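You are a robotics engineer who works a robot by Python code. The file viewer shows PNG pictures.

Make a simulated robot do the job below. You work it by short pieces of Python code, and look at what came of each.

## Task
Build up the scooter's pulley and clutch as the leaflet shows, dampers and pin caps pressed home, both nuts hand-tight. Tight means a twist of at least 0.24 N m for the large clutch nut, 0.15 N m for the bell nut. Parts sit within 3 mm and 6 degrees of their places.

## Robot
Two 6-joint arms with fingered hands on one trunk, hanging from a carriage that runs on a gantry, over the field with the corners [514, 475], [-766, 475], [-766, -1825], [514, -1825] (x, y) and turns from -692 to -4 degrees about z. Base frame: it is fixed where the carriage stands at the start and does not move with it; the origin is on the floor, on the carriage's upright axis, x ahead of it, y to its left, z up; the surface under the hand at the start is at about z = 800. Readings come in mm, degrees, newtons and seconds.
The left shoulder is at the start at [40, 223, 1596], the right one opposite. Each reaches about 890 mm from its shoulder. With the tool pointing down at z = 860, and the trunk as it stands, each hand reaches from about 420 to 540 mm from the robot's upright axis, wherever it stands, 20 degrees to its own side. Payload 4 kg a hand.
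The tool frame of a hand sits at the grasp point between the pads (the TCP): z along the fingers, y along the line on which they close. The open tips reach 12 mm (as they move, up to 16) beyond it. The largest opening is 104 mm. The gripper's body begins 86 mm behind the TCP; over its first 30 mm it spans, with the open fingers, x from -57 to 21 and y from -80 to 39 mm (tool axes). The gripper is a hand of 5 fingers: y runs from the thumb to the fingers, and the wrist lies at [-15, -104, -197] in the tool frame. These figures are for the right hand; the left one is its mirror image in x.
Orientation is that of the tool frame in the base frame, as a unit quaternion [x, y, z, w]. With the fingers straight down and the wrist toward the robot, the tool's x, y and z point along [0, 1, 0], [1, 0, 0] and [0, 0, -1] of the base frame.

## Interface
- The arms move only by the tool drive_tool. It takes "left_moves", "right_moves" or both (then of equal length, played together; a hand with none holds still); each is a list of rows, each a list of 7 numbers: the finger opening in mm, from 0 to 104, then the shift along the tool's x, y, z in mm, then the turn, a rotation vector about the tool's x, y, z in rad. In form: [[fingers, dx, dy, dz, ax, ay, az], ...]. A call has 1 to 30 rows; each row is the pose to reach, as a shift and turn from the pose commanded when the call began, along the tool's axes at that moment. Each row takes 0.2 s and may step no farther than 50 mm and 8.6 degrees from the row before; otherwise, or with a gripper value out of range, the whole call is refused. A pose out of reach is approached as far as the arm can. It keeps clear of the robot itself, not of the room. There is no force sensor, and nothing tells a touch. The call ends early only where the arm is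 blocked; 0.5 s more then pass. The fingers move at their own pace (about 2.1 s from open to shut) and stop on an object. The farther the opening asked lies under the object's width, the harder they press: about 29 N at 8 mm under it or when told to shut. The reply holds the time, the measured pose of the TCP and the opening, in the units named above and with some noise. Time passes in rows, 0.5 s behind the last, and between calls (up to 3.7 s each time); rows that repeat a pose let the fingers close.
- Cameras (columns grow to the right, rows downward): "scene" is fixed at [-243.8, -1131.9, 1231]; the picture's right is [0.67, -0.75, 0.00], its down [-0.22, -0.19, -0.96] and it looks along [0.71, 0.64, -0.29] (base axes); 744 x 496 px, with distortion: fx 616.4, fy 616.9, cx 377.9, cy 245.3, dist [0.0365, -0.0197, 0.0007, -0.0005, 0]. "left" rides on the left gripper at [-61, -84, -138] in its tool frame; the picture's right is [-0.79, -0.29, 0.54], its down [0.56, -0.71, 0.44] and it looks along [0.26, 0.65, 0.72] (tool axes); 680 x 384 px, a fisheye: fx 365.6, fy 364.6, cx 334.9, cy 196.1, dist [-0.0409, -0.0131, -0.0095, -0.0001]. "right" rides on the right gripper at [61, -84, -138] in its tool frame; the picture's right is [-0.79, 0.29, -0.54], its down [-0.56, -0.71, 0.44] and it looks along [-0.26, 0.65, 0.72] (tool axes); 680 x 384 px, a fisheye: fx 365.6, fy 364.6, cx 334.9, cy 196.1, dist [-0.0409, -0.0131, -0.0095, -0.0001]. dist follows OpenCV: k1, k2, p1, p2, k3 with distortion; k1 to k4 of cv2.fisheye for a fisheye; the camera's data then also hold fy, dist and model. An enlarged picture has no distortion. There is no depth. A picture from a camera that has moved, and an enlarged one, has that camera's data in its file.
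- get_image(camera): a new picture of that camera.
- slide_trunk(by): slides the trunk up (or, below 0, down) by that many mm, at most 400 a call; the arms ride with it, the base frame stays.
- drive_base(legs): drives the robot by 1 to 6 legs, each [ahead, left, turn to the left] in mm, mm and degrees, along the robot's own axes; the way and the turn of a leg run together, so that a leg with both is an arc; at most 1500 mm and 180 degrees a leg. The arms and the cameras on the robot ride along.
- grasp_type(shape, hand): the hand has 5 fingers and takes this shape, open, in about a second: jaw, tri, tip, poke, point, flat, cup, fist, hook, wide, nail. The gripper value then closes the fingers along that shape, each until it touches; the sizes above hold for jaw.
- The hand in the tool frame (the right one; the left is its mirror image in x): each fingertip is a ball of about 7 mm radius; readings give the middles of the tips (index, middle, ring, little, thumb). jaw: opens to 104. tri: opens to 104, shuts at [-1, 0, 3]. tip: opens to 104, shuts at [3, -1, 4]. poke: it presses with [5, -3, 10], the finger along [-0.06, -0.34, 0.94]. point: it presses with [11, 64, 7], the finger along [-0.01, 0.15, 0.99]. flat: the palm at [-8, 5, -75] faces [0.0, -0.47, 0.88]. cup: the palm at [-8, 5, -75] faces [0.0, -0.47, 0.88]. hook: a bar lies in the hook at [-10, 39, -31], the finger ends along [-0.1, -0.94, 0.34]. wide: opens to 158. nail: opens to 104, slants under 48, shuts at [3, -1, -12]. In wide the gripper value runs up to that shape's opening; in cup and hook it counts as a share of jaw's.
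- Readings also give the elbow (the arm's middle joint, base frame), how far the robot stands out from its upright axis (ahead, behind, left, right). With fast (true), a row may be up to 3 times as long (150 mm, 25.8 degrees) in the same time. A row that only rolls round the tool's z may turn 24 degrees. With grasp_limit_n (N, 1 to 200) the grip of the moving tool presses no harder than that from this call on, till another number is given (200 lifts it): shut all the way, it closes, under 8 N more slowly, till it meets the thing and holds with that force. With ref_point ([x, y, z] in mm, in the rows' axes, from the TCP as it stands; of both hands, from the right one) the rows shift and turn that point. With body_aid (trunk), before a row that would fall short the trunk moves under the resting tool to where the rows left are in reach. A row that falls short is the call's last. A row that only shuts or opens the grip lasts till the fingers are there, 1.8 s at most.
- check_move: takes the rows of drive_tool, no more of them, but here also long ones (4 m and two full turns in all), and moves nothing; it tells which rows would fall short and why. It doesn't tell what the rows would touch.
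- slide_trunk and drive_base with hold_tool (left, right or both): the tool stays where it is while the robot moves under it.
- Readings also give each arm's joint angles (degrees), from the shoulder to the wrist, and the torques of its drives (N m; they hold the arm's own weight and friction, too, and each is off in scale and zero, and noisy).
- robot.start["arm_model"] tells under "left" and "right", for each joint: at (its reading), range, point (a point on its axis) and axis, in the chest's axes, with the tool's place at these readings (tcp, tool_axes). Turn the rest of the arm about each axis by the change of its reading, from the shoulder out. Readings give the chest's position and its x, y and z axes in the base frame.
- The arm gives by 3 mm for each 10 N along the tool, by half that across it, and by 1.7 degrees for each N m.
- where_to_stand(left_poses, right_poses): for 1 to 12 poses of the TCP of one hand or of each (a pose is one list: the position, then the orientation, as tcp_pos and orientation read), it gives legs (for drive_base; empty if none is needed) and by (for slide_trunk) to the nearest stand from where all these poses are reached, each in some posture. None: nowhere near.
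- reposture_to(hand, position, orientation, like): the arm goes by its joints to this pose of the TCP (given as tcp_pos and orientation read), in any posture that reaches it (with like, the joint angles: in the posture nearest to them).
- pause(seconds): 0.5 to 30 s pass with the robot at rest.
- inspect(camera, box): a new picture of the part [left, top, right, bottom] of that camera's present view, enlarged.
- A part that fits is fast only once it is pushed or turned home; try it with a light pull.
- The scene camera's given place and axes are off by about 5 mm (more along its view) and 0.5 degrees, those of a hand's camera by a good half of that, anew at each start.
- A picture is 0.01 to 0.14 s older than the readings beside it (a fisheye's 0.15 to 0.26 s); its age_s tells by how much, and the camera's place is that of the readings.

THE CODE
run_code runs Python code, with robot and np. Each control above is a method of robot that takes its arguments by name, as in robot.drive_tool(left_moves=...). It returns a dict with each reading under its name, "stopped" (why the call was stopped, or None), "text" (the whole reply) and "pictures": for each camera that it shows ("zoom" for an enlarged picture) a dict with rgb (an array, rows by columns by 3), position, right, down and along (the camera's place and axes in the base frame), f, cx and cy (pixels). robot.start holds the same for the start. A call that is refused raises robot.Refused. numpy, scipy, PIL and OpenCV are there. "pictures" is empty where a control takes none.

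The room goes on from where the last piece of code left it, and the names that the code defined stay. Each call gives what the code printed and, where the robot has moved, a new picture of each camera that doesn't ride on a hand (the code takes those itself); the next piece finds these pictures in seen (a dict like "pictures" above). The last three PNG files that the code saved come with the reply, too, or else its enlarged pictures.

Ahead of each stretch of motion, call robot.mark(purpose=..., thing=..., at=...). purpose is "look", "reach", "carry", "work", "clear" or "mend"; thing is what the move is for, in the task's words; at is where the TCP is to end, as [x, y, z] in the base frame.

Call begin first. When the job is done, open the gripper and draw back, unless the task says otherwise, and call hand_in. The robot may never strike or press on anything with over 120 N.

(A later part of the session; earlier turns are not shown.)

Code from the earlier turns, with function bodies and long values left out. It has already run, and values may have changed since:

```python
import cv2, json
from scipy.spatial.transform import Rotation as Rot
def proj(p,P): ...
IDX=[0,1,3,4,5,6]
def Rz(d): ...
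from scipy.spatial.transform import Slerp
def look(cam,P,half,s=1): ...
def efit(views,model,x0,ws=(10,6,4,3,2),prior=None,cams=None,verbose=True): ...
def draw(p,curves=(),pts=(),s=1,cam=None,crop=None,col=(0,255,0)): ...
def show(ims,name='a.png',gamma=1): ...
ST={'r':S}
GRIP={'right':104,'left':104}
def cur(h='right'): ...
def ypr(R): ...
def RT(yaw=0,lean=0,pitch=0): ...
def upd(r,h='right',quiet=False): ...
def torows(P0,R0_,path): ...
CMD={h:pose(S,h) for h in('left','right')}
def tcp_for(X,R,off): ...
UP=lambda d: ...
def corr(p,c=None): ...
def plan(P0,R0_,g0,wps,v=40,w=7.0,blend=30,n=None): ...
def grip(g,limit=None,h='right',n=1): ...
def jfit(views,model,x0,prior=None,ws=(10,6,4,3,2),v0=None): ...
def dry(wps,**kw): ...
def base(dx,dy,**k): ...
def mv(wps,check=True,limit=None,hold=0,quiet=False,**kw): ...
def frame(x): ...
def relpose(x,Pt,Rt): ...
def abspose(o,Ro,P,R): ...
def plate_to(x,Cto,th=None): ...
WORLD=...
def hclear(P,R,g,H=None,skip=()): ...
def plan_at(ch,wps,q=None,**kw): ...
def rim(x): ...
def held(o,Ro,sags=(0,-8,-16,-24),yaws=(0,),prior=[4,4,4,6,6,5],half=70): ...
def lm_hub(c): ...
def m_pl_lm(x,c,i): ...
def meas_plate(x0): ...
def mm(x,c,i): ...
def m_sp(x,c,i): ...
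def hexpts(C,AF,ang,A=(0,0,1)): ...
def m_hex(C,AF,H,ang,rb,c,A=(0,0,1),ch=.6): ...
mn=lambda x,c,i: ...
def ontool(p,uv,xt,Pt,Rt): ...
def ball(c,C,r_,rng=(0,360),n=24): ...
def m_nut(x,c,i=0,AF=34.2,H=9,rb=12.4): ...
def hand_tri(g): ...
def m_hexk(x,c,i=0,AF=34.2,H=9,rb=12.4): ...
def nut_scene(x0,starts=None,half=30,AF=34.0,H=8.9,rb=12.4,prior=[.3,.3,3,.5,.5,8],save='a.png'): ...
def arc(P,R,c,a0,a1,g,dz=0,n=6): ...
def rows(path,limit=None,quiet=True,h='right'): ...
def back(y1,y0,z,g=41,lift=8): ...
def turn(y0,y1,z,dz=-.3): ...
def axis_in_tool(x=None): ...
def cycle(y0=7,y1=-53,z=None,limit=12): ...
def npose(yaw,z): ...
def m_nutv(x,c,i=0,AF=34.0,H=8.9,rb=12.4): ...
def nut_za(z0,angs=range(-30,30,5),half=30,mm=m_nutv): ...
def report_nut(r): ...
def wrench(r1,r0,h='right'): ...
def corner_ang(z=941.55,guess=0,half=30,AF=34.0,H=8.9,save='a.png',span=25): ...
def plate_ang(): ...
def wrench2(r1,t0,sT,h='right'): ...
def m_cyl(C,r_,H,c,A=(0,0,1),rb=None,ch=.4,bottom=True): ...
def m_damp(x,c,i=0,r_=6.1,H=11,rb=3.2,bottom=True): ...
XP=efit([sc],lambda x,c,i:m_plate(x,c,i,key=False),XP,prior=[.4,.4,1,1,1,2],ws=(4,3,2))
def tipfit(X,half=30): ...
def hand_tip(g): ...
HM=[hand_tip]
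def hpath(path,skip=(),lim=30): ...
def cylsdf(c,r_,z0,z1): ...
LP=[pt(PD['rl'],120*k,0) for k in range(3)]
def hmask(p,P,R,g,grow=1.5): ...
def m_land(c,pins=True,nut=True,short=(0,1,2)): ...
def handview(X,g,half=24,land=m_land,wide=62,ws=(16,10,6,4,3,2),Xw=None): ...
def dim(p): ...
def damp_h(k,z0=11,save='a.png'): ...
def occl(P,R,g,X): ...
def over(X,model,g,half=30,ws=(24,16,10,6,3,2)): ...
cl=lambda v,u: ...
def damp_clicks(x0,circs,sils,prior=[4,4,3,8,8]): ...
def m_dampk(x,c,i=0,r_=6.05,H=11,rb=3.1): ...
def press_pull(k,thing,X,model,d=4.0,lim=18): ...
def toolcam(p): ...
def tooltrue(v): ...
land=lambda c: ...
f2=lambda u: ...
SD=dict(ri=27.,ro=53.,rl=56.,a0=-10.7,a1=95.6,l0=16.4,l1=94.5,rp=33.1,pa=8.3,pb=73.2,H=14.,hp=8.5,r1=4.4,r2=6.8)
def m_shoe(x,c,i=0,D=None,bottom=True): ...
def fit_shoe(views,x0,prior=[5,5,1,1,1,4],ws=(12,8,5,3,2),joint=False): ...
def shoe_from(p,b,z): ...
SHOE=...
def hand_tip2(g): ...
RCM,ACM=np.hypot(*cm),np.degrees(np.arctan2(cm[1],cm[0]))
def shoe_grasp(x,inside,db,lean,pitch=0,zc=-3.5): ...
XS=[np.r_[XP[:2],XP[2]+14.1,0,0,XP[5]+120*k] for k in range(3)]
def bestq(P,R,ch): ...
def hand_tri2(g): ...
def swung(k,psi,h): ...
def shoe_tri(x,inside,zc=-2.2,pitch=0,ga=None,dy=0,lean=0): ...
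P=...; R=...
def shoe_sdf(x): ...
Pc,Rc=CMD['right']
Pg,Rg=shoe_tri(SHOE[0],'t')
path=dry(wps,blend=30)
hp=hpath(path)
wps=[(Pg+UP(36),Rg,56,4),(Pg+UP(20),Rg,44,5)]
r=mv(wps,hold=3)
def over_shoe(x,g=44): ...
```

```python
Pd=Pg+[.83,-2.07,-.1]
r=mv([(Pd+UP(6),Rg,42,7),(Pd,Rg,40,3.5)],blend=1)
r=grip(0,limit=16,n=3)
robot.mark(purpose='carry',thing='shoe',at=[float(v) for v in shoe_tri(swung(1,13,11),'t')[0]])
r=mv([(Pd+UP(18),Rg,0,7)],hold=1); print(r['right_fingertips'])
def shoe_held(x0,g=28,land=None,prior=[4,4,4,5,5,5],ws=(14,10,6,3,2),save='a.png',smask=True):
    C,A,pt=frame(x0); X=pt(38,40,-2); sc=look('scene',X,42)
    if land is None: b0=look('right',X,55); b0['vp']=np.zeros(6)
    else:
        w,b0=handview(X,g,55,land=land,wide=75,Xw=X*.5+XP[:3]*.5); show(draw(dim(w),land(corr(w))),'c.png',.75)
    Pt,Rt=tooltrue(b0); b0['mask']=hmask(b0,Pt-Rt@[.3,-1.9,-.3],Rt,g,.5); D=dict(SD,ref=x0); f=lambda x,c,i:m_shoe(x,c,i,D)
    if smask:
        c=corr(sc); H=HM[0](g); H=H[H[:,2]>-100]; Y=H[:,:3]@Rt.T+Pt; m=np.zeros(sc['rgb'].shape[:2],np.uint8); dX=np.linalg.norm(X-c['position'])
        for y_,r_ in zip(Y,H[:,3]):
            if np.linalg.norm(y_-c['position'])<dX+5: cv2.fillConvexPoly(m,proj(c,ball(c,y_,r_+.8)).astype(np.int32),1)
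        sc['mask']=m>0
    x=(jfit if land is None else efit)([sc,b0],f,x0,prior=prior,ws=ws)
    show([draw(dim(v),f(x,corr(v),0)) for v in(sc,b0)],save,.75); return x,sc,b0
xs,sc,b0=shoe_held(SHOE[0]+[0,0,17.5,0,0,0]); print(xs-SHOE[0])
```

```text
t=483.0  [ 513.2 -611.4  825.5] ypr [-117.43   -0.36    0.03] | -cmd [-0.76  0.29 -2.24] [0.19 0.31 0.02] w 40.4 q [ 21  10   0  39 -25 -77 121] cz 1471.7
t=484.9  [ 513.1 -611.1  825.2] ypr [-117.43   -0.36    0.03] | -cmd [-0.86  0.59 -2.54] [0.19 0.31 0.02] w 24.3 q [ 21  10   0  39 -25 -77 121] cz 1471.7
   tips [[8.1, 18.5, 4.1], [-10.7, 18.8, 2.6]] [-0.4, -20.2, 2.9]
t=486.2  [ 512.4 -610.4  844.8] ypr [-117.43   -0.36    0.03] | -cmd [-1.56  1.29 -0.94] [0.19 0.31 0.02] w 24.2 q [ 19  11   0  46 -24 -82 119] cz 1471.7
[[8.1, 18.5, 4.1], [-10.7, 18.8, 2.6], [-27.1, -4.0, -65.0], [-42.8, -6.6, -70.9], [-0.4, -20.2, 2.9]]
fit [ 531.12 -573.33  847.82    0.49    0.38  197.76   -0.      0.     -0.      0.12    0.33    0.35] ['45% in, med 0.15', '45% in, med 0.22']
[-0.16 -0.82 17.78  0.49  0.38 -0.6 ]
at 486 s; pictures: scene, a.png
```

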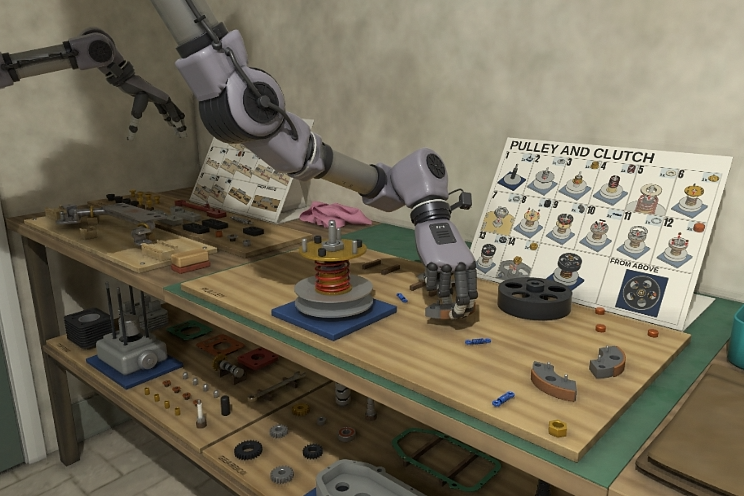

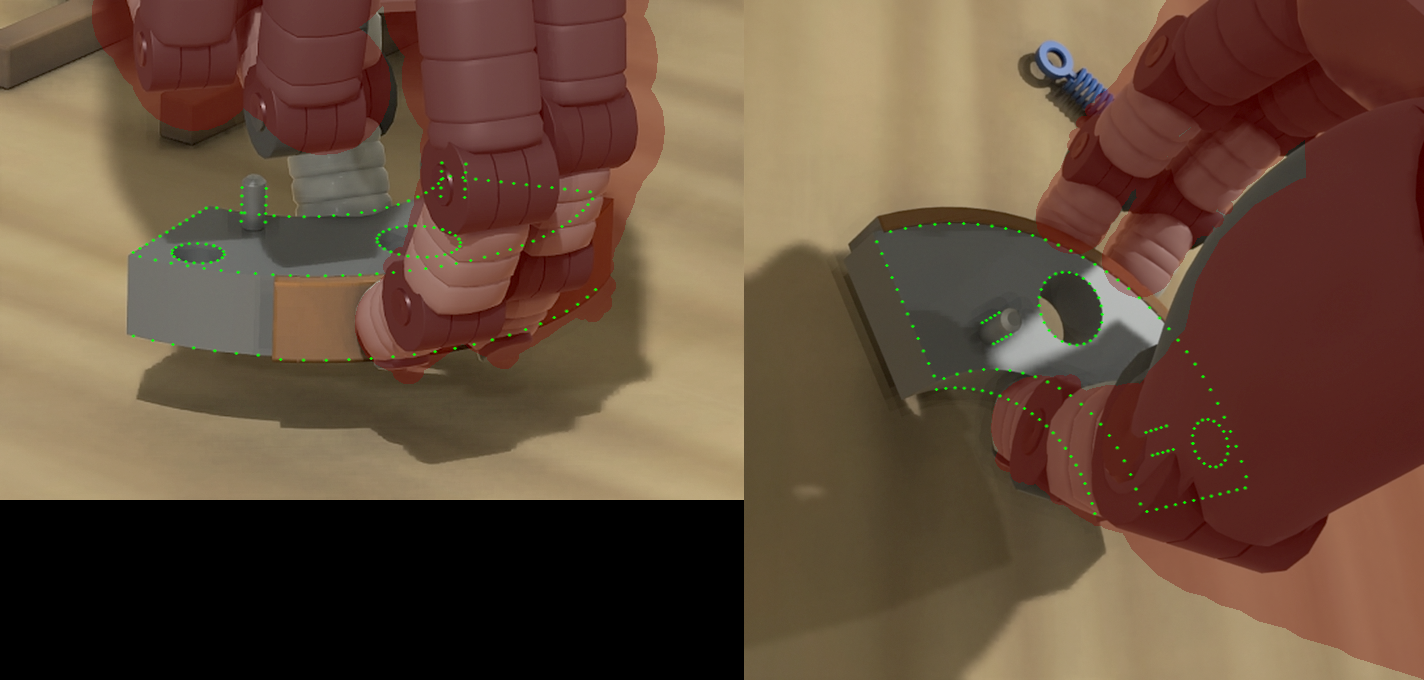

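```python
WORLD.pop('shoe1',None)
def shoe_pts(x):
    C,A,pt=frame(x); return np.array([pt(r_,t,z) for r_ in(27,41,56) for t in np.linspace(-11,96,14) for z in(-14,0)])
def part_clear(path,o,Ro,pts,skip=()):
    w={}
    for P,R,g in path:
        X=pts(abspose(o,Ro,P,R))
        for k,f in WORLD.items():
            if k not in skip: w[k]=min(w.get(k,1e9),f(X).min())
    return {k:round(float(v),1) for k,v in w.items() if v<15}
xt=swung(1,13,31); Ph,Rh=plate_to(xs,xt[:3],xt[5]); Pc,Rc=CMD['right']; o_s,Ro_s=relpose(xs,Pc,Rc)
sl=Slerp([0,1],Rot.from_matrix([Rc,Rh]))
wps=[([505,-570,960],sl(.55).as_matrix(),0,28),(Ph+[14,-18,14],Rh,0,28),(Ph+UP(8),Rh,0,12),(Ph,Rh,0,6)]
path=dry(wps,blend=12); hp=hpath([(p,r_,28.5) for p,r_,g in path]); pc=part_clear(path,o_s,Ro_s,shoe_pts); print(hp,pc); assert min(hp.values())>2 and min(pc.values())>6
r=mv(wps,blend=12,hold=1)
land=lambda c:m_land(c,short=())
xs,sc,b0=shoe_held(xt,land=land)
def piv(x,k): 
    C,A,pt=frame(x); e=pt(47.04,0,-14.1)-LP[k]; print('pivot hole - pin',e,'tilt',x[3:5],'swing',round((XP[5]+120*k-x[5]+180)%360-180,1)); return e
e=piv(xs,1)
```

```text
15 rows; ik err 0.0 q [-15.  -2.  53. -32. -88.  55.] [ 16.  11. 114. -24. -76. 116.] step 11.0 {'spindle': (30, 'tip'), 'sleeve': (34, 'tip'), 'hub': (38, 'tip'), 'plate': (11, 'tip'), 'table': (30, 'tip')}
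every row is in reach
{'thread': 25.6, 'spindle': 11.6, 'plate': 27.1, 'cnut': 24.8, 'dp1': 24.3} {'plate': 10.3, 'pins': 10.3}
t=489.5  [ 452.8 -468.6  974.6] ypr [-55.2    0.03   0.47] | -cmd [-1.06 -0.21 -0.62] [-0.21  0.14 -0.13] w 23.9 q [-15  -3   0 112 -32 -76  56] cz 1471.7
fit [ 0.   -0.    0.   -0.    1.84  0.55  0.39] ['53% in, med 0.40']
fit [ 427.95 -433.47  978.77    0.14   -0.01  260.01] ['81% in, med 0.40', '42% in, med 0.34']
pivot hole - pin [-0.02  1.98 32.  ] tilt [ 0.14 -0.01] swing 13.1
at 490 s; pictures: scene, c.png, a.png
```

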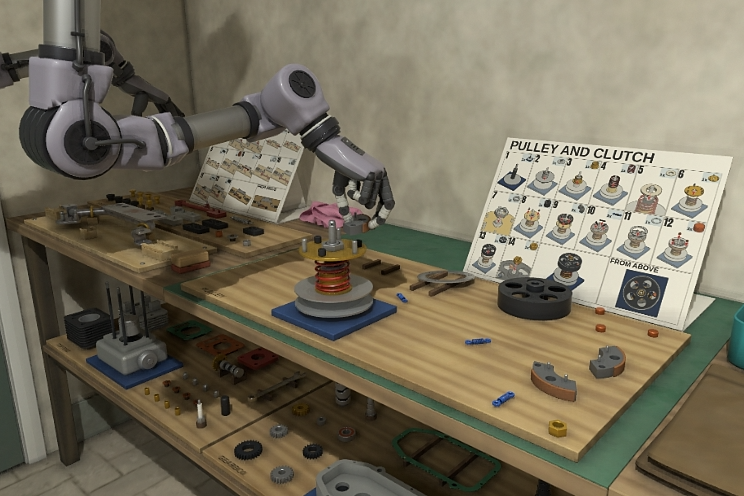

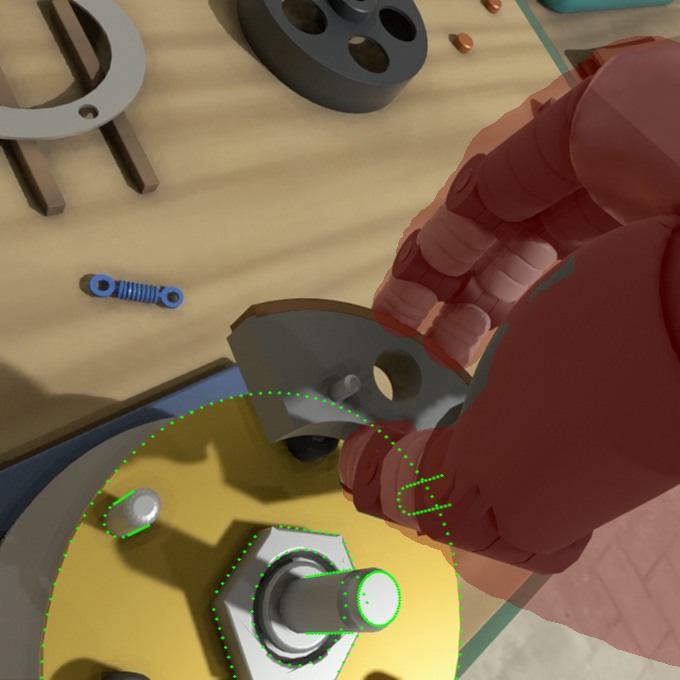

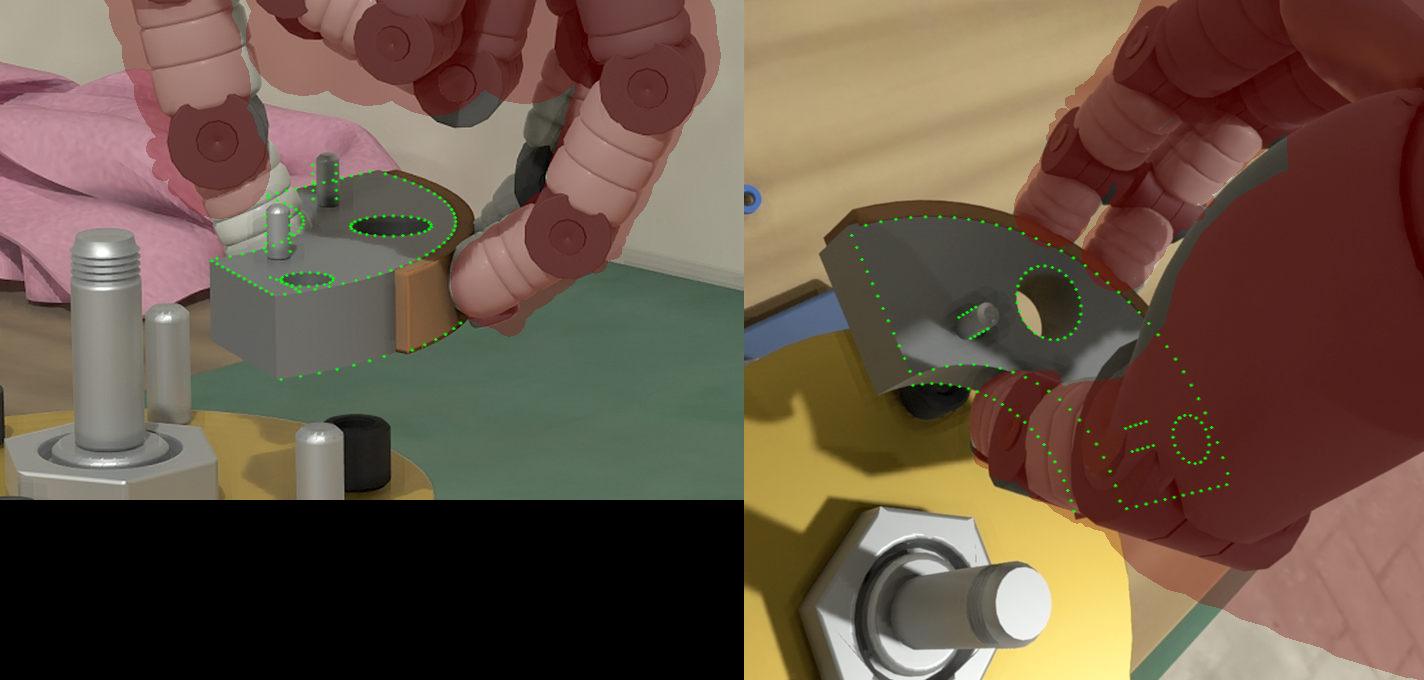

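```python
def shoe_step(xs,k,psi,h,first=2.5,v=3):
    xt=swung(k,psi,h); P1,R1=plate_to(xs,xt[:3],xt[5]); Pc,Rc=CMD['right']
    return mv([(np.r_[P1[:2],max(Pc[2]-first,P1[2])],R1,0,2),(P1,R1,0,v)],blend=.5,w=1.5,hold=1),xt
r,xt=shoe_step(xs,1,13,22.8)
xs,sc,b0=shoe_held(xt,land=land); e=piv(xs,1)
```

```text
t=491.0  [ 453.4 -469.9  964.9] ypr [-55.2    0.03   0.47] | -cmd [-0.42  0.38 -1.12] [-0.2   0.27 -0.27] w 23.9 q [-15  -2   0 111 -32 -74  57] cz 1471.7
fit [ 0.   -0.   -0.   -0.    2.23 -0.15  1.04] ['52% in, med 0.45']
fit [ 428.14 -435.01  969.5     0.12   -0.08  259.72] ['78% in, med 0.16', '42% in, med 0.31']
pivot hole - pin [-0.06  0.5  22.68] tilt [ 0.12 -0.08] swing 13.4
at 491 s; pictures: scene, c.png, a.png
```

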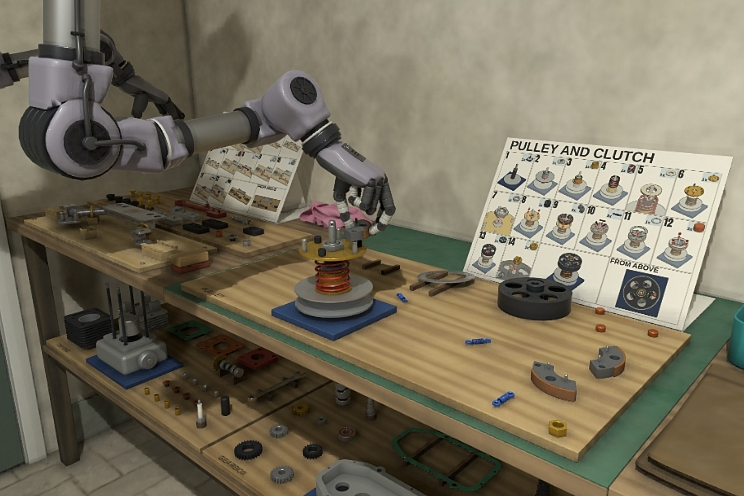

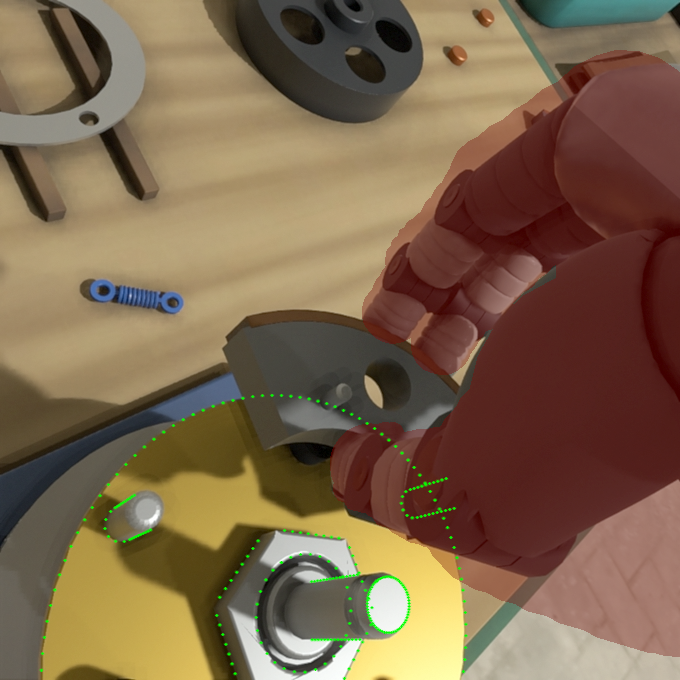

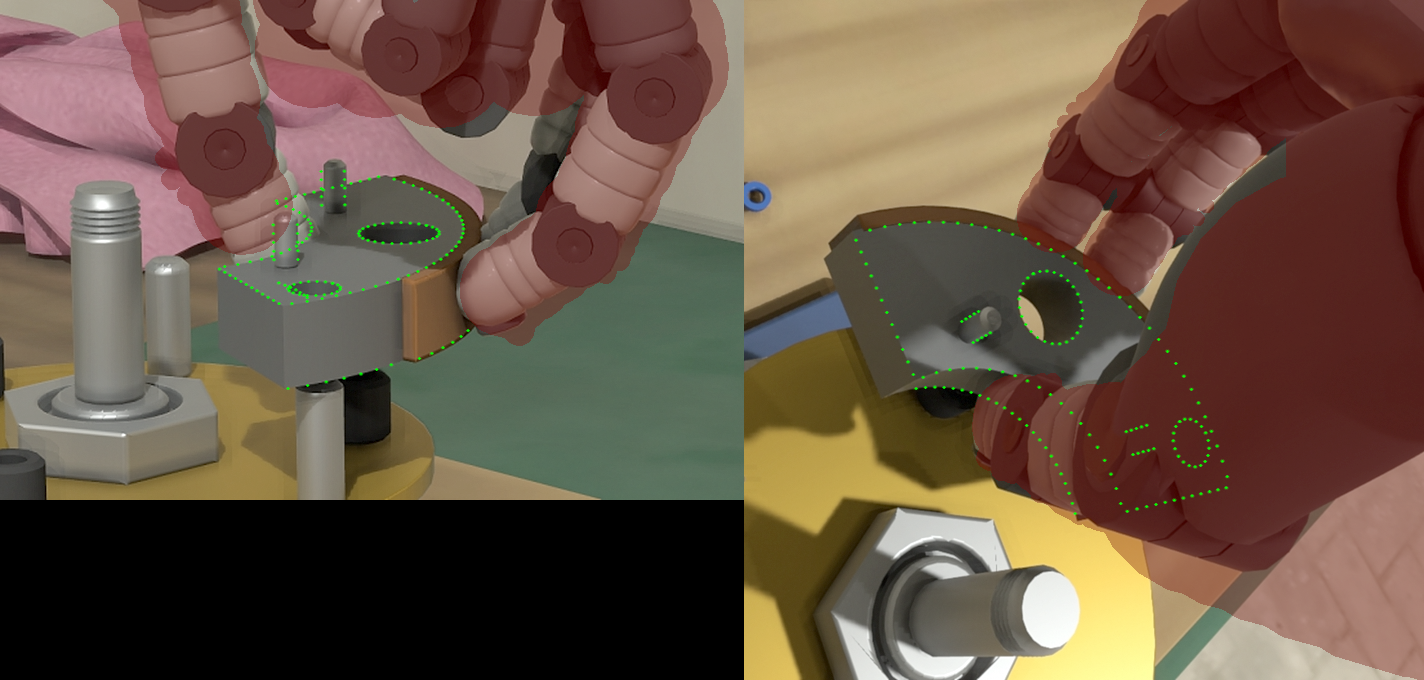

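```python
r,xt=shoe_step(xs,1,12,11.0,first=.8,v=2.5)
xs,sc,b0=shoe_held(xt,land=land); e=piv(xs,1)
```

```text
t=492.9  [ 452.6 -469.4  954.9] ypr [-53.38   0.14   0.44] | -cmd [-0.97  0.52  0.57] [-0.1   0.27  0.12] w 23.9 q [-16  -2   0 109 -32 -72  57] cz 1471.7
fit [ 0.   -0.   -0.   -0.    1.18 -0.22 -0.21] ['51% in, med 0.41']
fit [ 426.91 -435.33  957.6    -0.01    0.15  261.47] ['67% in, med 0.24', '43% in, med 0.16']
pivot hole - pin [ 0.16 -0.11 10.94] tilt [-0.01  0.15] swing 11.7
at 493 s; pictures: scene, c.png, a.png
```

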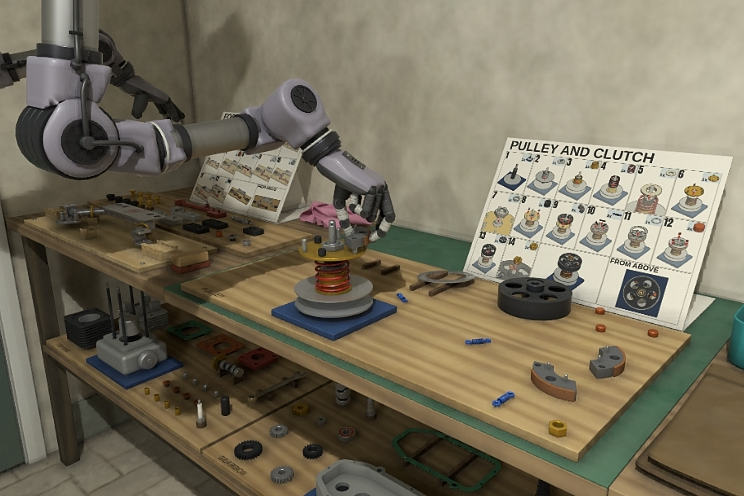

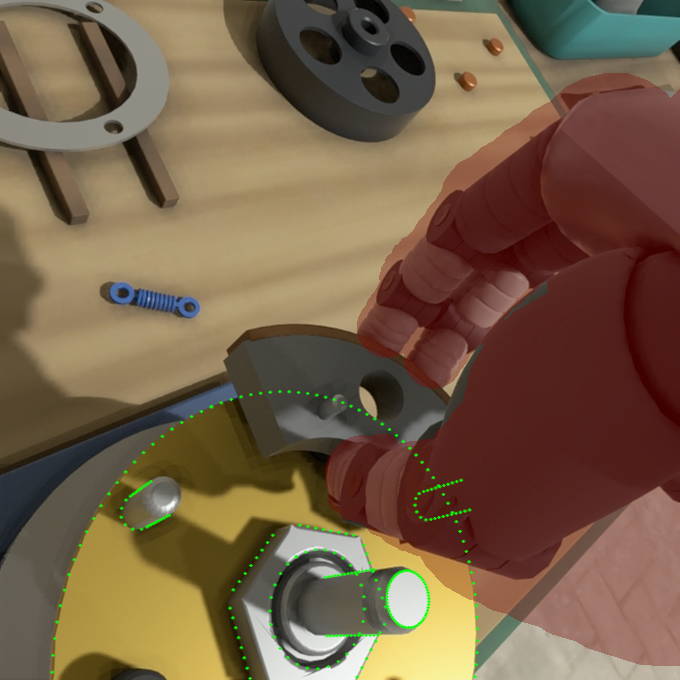

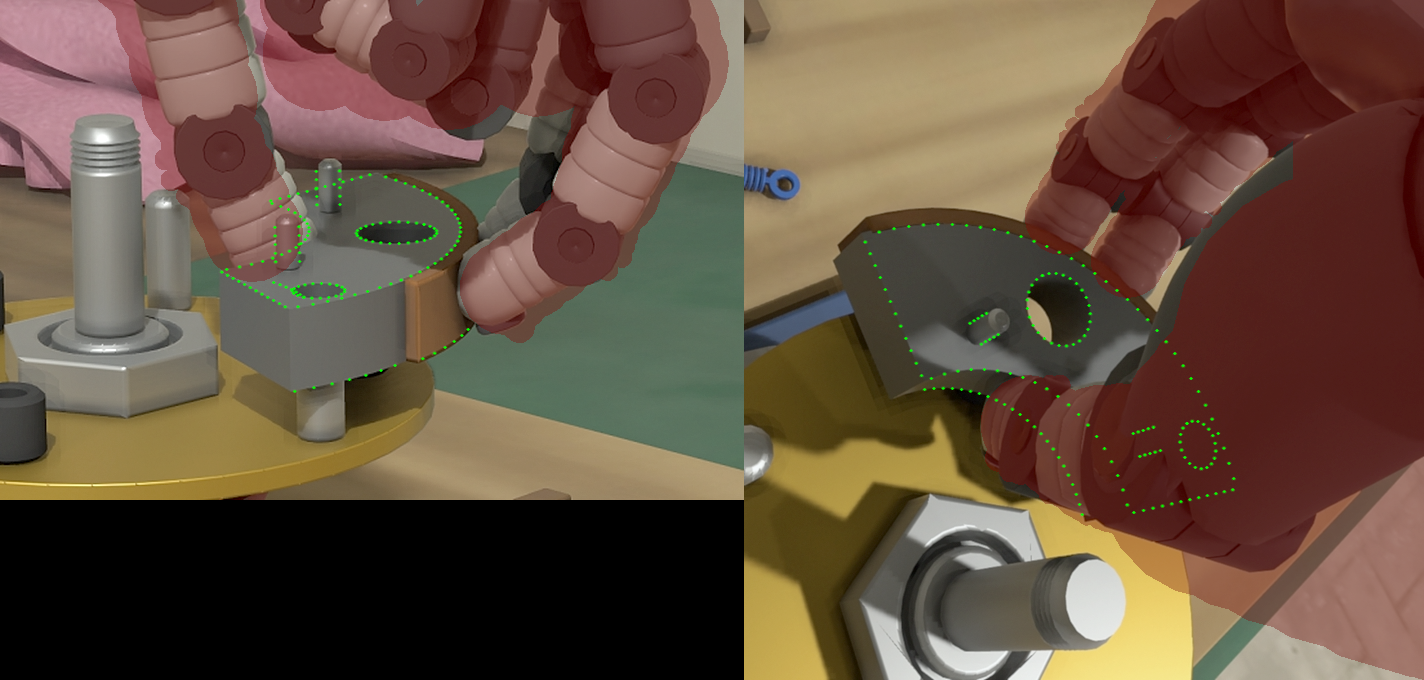

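```python
import time
a=look('scene',np.array([430,-445,945.]),70); b=look('right',np.array([435,-455,945.]),75)
show([a['rgb'],b['rgb']],'a.png',1.0)
print(ST['r']['text'])
```

```text
clock: 492.9
left_tcp_pos: [499.0, 232.2, 1051.9]
left_orientation: [0.767, 0.641, -0.001, -0.002]
left_grip_width: 103.6
left_shape: jaw
left_fingertips: [[-11.9, 58.4, 3.5], [10.0, 59.2, 4.0], [30.9, 59.0, 0.6], [55.1, 54.5, -17.9], [0.6, -58.9, 1.0]]
left_joint angles: [-17.6, 37.3, 0.0, 126.6, 28.6, -65.9, 12.4]
left_joint torques: [4.71, 9.26, 0.46, 7.13, -0.93, 0.8, 0.05]
left_elbow: [85.4, 305.2, 1199.6]
right_tcp_pos: [452.6, -469.4, 954.9]
right_orientation: [0.949, 0.314, 0.0, -0.004]
right_grip_width: 23.9
right_shape: tri
right_fingertips: [[8.1, 18.5, 4.1], [-10.7, 18.8, 2.6], [-27.1, -4.0, -65.0], [-42.8, -6.6, -70.9], [-0.4, -20.2, 2.9]]
right_joint angles: [-15.9, -1.9, 0.0, 109.3, -31.6, -71.6, 56.6]
right_joint torques: [5.64, 0.86, -0.18, 8.14, -1.72, 0.56, -0.07]
right_elbow: [71.2, -339.1, 1134.7]
right joints allow a turn about the tool's z of: [70.0, -170.0]
trunk travel left (down, up): [-645.0, 155.0]
robot x, y, heading: [96.7, -124.0, -0.3]
stands out: [478.0, 94.0, 509.0, 398.0]
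chest position: [97.3, -126.4, 1471.7]
chest axes: [[1.0, -0.0046, -0.0001], [0.0046, 1.0, 0.0001], [0.0001, -0.0001, 1.0]]
at 493 s; pictures: a.png
```

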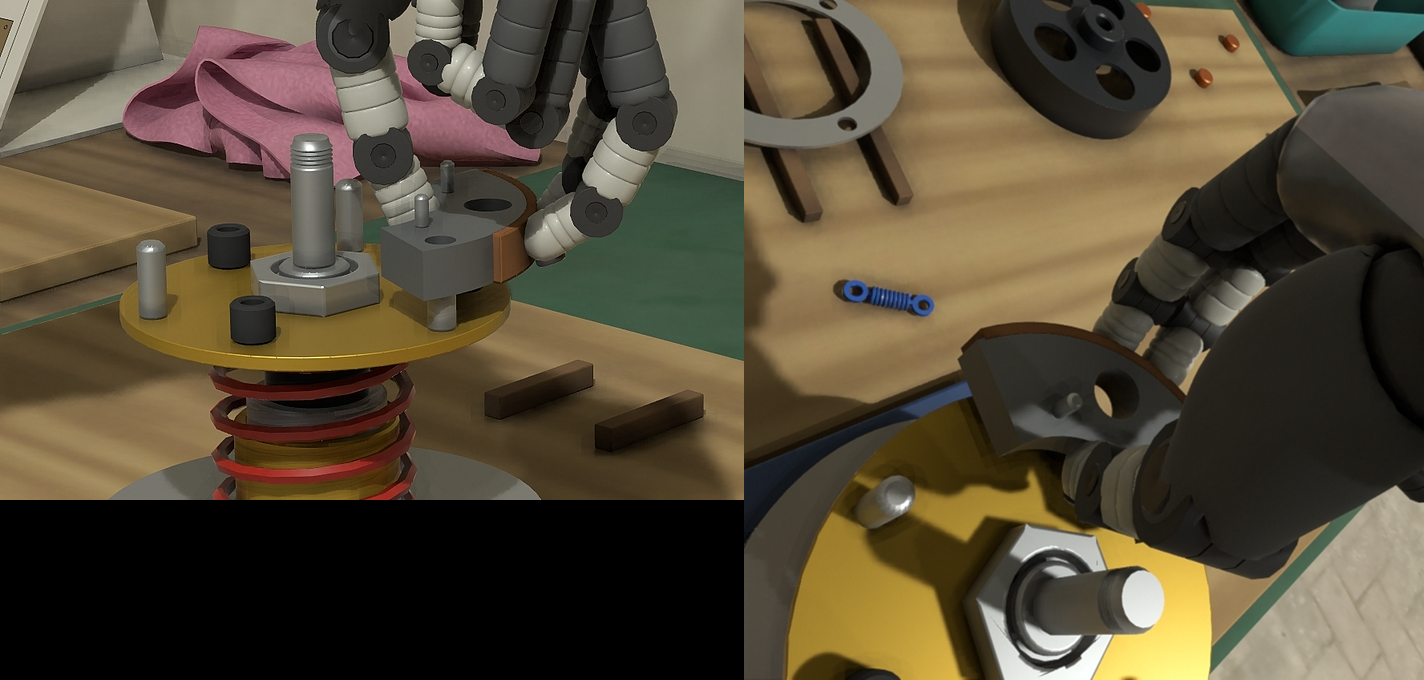

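```python
Pc,Rc=CMD['right']; print(ypr(Rc))
def Ftool(g): return np.array([-1.4,g/2+7,1.5])
k=1
C,A,pt=frame(xs)
F0=Pc+Rc@np.array([-1.3,18.65,1.5]); print('F0',F0,'in shoe',np.hypot(*(F0-C)[:2]),np.degrees(np.arctan2(*(F0-C)[1::-1]))-xs[5],F0[2]-C[2])
for t in ([8.1,18.5,1.5],[-10.7,18.8,1.5],[-.4,-20.2,.7]):
    q=Pc+Rc@np.array(t); print(np.hypot(*(q-C)[:2]),(np.degrees(np.arctan2(*(q-C)[1::-1]))-xs[5])%360,q[2]-C[2])
def about(X,k,a): 
    c=np.r_[LP[k][:2],X[2]]; return c+Rz(a)@(X-c)
y0=ypr(Rc)[0]; out=Rz(y0)@np.array([1.,0,0])
def swingpose(k,F0,y0,a,gap,p,g,dz=0):
    R=RT(y0+a,0,p); F=about(F0+gap*(Rz(y0)@np.array([1.,0,0])),k,a)+UP(dz); return F-R@Ftool(g),R,g
for (a,gap,p,g,dz) in [(0,0,0,23.3,0),(0,5,0,31,0),(0,4,6,31,0),(0,3,12,31,-1),(4,1.5,16,31,-2),(8,1.5,19,31,-2),(11.7,1.5,20,31,-2),(13.5,1.5,20,31,-2)]:
    P,R,g=swingpose(1,F0,y0,a,gap,p,g,dz); H=HM[0](g); X=H[:,:3]@R.T+P
    xq=swung(1,11.7-a,10.9); d=shoe_sdf(xq)(X)-H[:,3]
    th=H[:,1]<0
    print(a,gap,p,np.round(P,1),hpath([(P,R,g)],lim=12),'shoe: thumb',round(d[th].min(),1),'fingers',round(d[~th].min(),1), bestq(P,R,np.array(ST['r']['chest position'])) if a==13.5 else '')
```

```text
[-53.5    0.42   0.35]
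F0 [ 463.62 -485.68  952.71] in shoe 62.31022999118365 -315.3713067835651 -4.887828366314125
62.80253425524389 53.23541044158043 -4.817763510660598
63.22757623109821 36.080268580454 -4.957893221967765
23.468882791382743 46.15227595243738 -3.844628647622585
0 0 0 [ 453.7 -469.9  954.2] {'thread': 11.1, 'spindle': 6.2, 'plate': 6.2, 'cnut': 7.1, 'dp1': 2.9} shoe: thumb -5.5 fingers -0.1 
0 5 0 [ 454.3 -470.8  954.2] {'thread': 8.7, 'spindle': 4.6, 'plate': 7.7, 'cnut': 5.1, 'dp1': 4.2} shoe: thumb -2.8 fingers 4.8 
0 4 6 [ 453.9 -470.2  956.6] {'thread': 11.0, 'spindle': 6.9, 'plate': 11.9, 'cnut': 9.0, 'dp1': 8.6} shoe: thumb -2.1 fingers 3.9 
0 3 12 [ 453.6 -469.8  957.9] {'spindle': 9.2} shoe: thumb -0.5 fingers 2.9 
4 1.5 16 [ 452.  -466.7  958.4] {'spindle': 8.7} shoe: thumb 1.4 fingers 1.4 
8 1.5 19 [ 451.2 -464.8  959.5] {'spindle': 8.7} shoe: thumb 2.7 fingers 1.4 
11.7 1.5 20 [ 450.2 -462.9  959.8] {'spindle': 6.6, 'dp1': 10.9} shoe: thumb 3.2 fingers 1.4 
13.5 1.5 20 [ 449.6 -462.   959.8] {'spindle': 5.5, 'plate': 11.7, 'dp1': 9.9} shoe: thumb 3.2 fingers 1.4 (25, array([-10.2 ,   9.79,   0.  , 112.67,  -1.83, -89.72,  42.62]))
at 493 s; pictures: none, as the robot has not moved
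```

```python
seq=[(0,5.5,0,32,0),(0,5,7,32,0),(0,3.5,14,32,-1),(3,1.5,18,32,-2),(7.5,1.5,20,32,-2),(11.7,1.5,21,32,-2)]
W_=[swingpose(1,F0,y0,*s) for s in seq]
robot.mark(purpose='work',thing='shoe',at=[float(v) for v in W_[-1][0]])
def lerp(a,b,t): return (a[0]*(1-t)+b[0]*t,Slerp([0,1],Rot.from_matrix([a[1],b[1]]))(t).as_matrix(),a[2]*(1-t)+b[2]*t)
path=[lerp((Pc,Rc,32),W_[0],.6),W_[0],lerp(W_[0],W_[1],.4),W_[1],lerp(W_[1],W_[2],.5),W_[2],lerp(W_[2],W_[3],.5),W_[3],lerp(W_[3],W_[4],.5),W_[4],lerp(W_[4],W_[5],.4),lerp(W_[4],W_[5],.75),W_[5],W_[5]]
print(hpath(path))
t=robot.check_move(right_moves=torows(Pc,Rc,path))['text']; print(t[:100])
r=rows(path,limit=6,quiet=False); print(r['right_fingertips'])
a=look('scene',np.array([430,-450,945.]),55); b=look('right',np.array([435,-455,945.]),65)
show([a['rgb'],b['rgb']],'a.png',.8)
```

```text
{'spring': 16.7, 'thread': 8.0, 'spindle': 3.9, 'plate': 8.0, 'cnut': 4.6, 'pins': 24.6, 'dp1': 4.4}
every row is in reach
right fingertips at the last pose, as now bent (base frame): [[466.0, -467.0, 
t=496.1  [ 449.1 -462.6  960.5] ypr [-42.03  -0.28  20.94] | -cmd [-0.85  0.1   0.15] [-0.23  0.13 -0.13] w 31.9 q [ -9  10   0 112  -2 -91  44] cz 1471.7
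[[8.2, 23.0, 4.0], [-10.4, 22.9, 3.8], [-26.0, -7.0, -56.2], [-42.4, -9.2, -61.5], [0.3, -25.1, 2.9]]
at 496 s; pictures: scene, a.png
```

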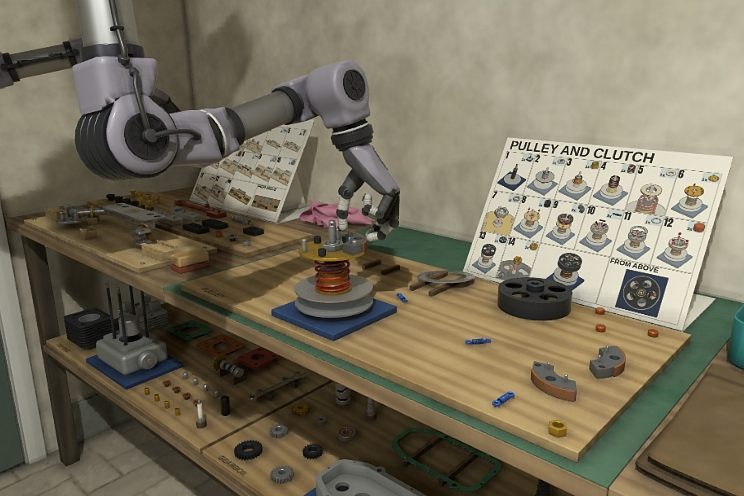

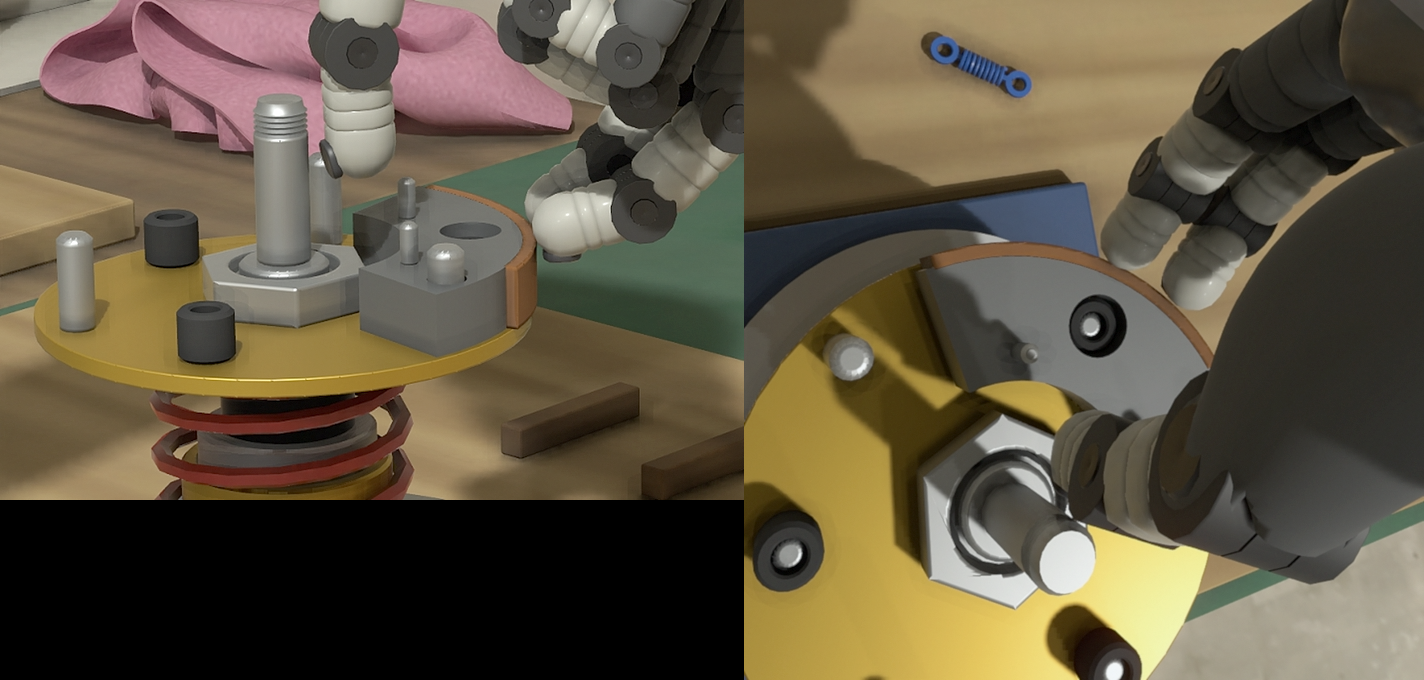

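```python
x1=fit_shoe([a],XS[1],prior=[1,1,2,1,1,2]); print(x1-XS[1])
WORLD['s1']=shoe_sdf(XS[1])
s2=look('scene',np.array([505,-823,825.]),60)
show([draw(a,m_shoe(XS[1],corr(a))),draw(s2,m_shoe(SHOE[1],corr(s2))+m_shoe(SHOE[2],corr(s2)))],'a.png',.8)
print(SHOE, XS)
```

```text
fit [ 417.13 -434.64  946.51    0.11    0.06  274.2 ] ['78% in, med 0.36']
[-0.06  0.17 -0.2   0.11  0.06  1.06]
[array([ 531.28, -572.51,  830.04,    0.  ,    0.  ,  198.36]), array([ 473.86, -831.66,  830.05,   -0.  ,   -0.  ,  112.07]), array([ 536.13, -815.67,  830.05,   -0.01,    0.  ,  234.87])] [array([ 417.19, -434.8 ,  946.71,    0.  ,    0.  ,  153.15]), array([ 417.19, -434.8 ,  946.71,    0.  ,    0.  ,  273.15]), array([ 417.19, -434.8 ,  946.71,    0.  ,    0.  ,  393.15])]
at 496 s; pictures: a.png
```

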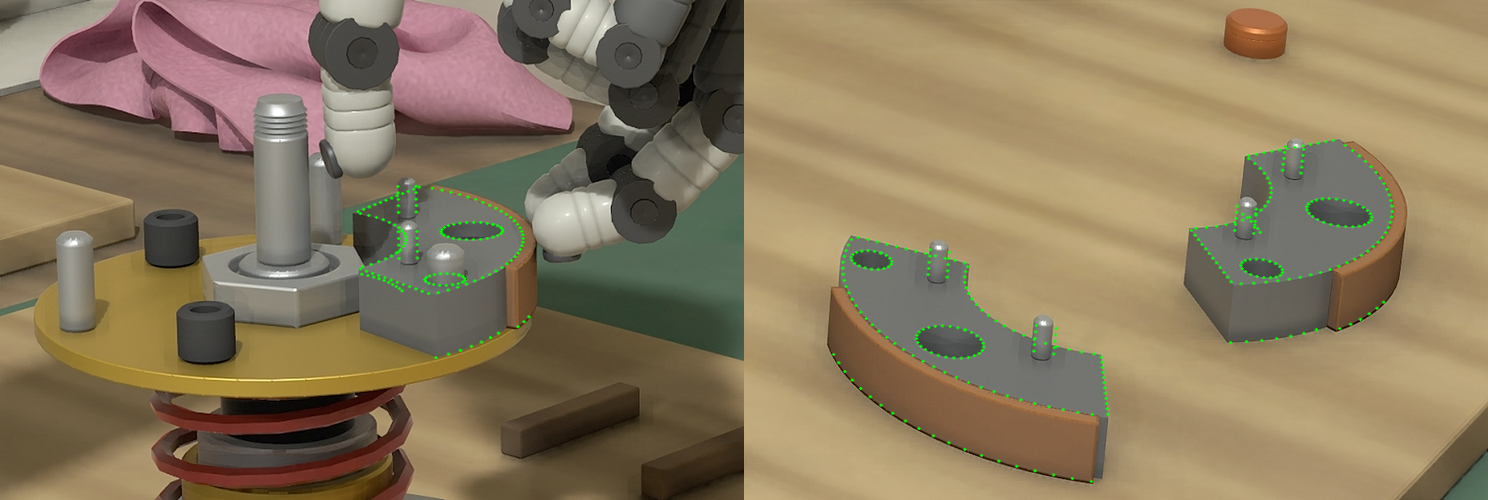

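```python
gs=dict(zc=-1.2,pitch=-4,ga=52,dy=5)
Pp,Rp=shoe_tri(SHOE[1],'i',**gs); Ps,Rs=shoe_tri(swung(0,21,10.9),'i',**gs)
print(Pp,ypr(Rp),Ps,ypr(Rs))
Pp3,Rp3=shoe_tri(SHOE[2],'t'); Ps3,Rs3=shoe_tri(swung(2,12,10.9),'t'); print(Pp3,ypr(Rp3),Ps3,ypr(Rs3))
for bx in(-25,20,60,97):
    for by in (-330,-400):
        print(bx,by,'pick2',bestq(Pp,Rp,np.array([bx,by,1471.7]))[0],'pick3',bestq(Pp3,Rp3,np.array([bx,by,1471.7]))[0])
    for by in (-60,-125,-200):
        ch=np.array([bx,by,1471.7]); print('   ',by,'seat0',bestq(Ps,Rs,ch)[0],bestq(Ps+[10,0,12],RT(30,0,-32),ch)[0],'seat2',bestq(Ps3,Rs3,ch)[0],bestq(Ps3+[0,-8,5],RT(77,0,21),ch)[0])
```

```text
[ 433.66 -819.16  828.85] [-10.93   0.    -4.  ] [ 364.74 -450.48  956.41] [ 9.15  0.   -4.  ]
[ 543.62 -856.3   827.85] [-80.95   0.     0.  ] [ 429.03 -388.11  955.41] [65.33  0.    0.  ]
-25 -330 pick2 17 pick3 -99
-25 -400 pick2 20 pick3 -99
    -60 seat0 32 13 seat2 32 15
    -125 seat0 28 9 seat2 29 13
    -200 seat0 22 17 seat2 25 14
20 -330 pick2 16 pick3 -99
20 -400 pick2 19 pick3 4
    -60 seat0 28 3 seat2 36 14
    -125 seat0 24 3 seat2 31 11
    -200 seat0 21 12 seat2 25 12
60 -330 pick2 14 pick3 15
60 -400 pick2 17 pick3 26
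    -60 seat0 22 -99 seat2 36 14
    -125 seat0 20 -99 seat2 31 10
    -200 seat0 17 7 seat2 26 10
97 -330 pick2 11 pick3 30
97 -400 pick2 15 pick3 31
    -60 seat0 15 -99 seat2 30 16
    -125 seat0 18 -99 seat2 26 10
    -200 seat0 14 1 seat2 24 9
at 496 s; pictures: none, as the robot has not moved
```

```python
b0=np.array(ST['r']['robot x, y, heading'][:2]); d=np.r_[np.array([-25,-400])-b0,0]
Pc,Rc=CMD['right']; pre=Pp+UP(55)-d
wps=[(Pc+[14,-12,16],None,36,20),(Pc+[60,-52,12],RT(-28,0,10),44),(pre,Rp,46)]
path=plan(Pc,Rc,GRIP['right'],wps); print(hpath(path),pre); dry(wps)
print(hpath([(pre+d*t,Rp,46) for t in np.linspace(0,1,20)]),hpath([(Pp+UP(h),Rp,46) for h in(20,10,0)],skip=('shoe2',)))
H=HM[0](46); X=H[:,:3]@Rp.T+Pp; dd=shoe_sdf(SHOE[1])(X)-H[:,3]; print('to shoe2: thumb',dd[H[:,1]<0].min(),'fingers',dd[H[:,1]>0].min())
```

```text
{'thread': 26.7, 'spindle': 12.6, 'plate': 22.4, 'cnut': 26.5, 'pins': 29.8, 'dp1': 20.8, 's1': 12.4} [ 555.36 -543.16  883.85]
9 rows; ik err 0.0 q [ -9.  11.  85.   0. -92.  15.] [ -5.  18. 112.   9. -40.  45.] step 12.0 {'spindle': (14, 'tip'), 'sleeve': (26, 'tip'), 'hub': (37, 'tip'), 'plate': (10, 'tip')}
every row is in reach
{} {'board': 0.8, 'mat': 13.9, 'shoe3': 22.3}
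to shoe2: thumb 8.568215479365458 fingers 3.1633221629383765
at 496 s; pictures: scene
```

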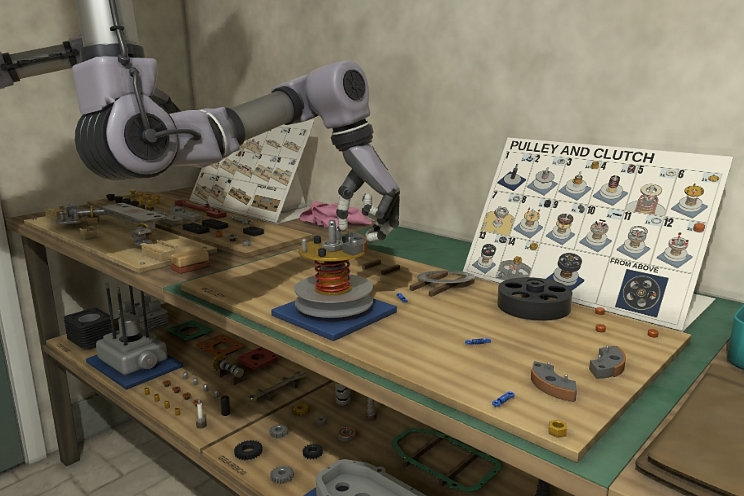

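```python
Pp=Pp+Rp@np.array([0,2.0,0]); pre=Pp+UP(55)-d; wps[-1]=(pre,Rp,46)
robot.mark(purpose='clear',thing='shoe',at=[float(v) for v in pre])
mv(wps,check=False,limit=16)
robot.mark(purpose='reach',thing='second shoe',at=[float(v) for v in Pp])
base(d[0],d[1])
mv([(Pp+UP(22),Rp,46,15)],hold=1)
Pt,Rt=over_shoe(SHOE[1],46)
```

```text
t=498.4  [ 555.9 -543.1  882.2] ypr [-11.13   0.07  -4.06] | -cmd [-1.42  0.43 -1.79] [ 0.06 -0.08 -0.19] w 45.4 q [ -5  18   0  85   8 -40  14] cz 1471.7
base [  96.7 -124.    -0.3] -> [ -27.4 -400.4   -0.6]
t=500.7  [ 431.8 -819.6  883.1] ypr [-11.45   0.15  -3.97] | -cmd [-0.71  0.17 -0.45] [ 0.08 -0.   -0.26] w 45.4 q [ -5  18   0  85   8 -40  14] cz 1472.8
t=502.0  [ 435.9 -819.   850.8] ypr [-11.45   0.15  -3.97] | -cmd [ 0.28  0.53 -0.19] [ 0.16 -0.   -0.51] w 45.4 q [ -2  16   0  76   8 -34  12] cz 1472.8
fit [ 0.    0.   -0.   -0.    0.56 -0.1   0.94] ['76% in, med 0.24']
true-cmd [-1.69  0.31  0.06]
at 502 s; pictures: scene, a.png
```

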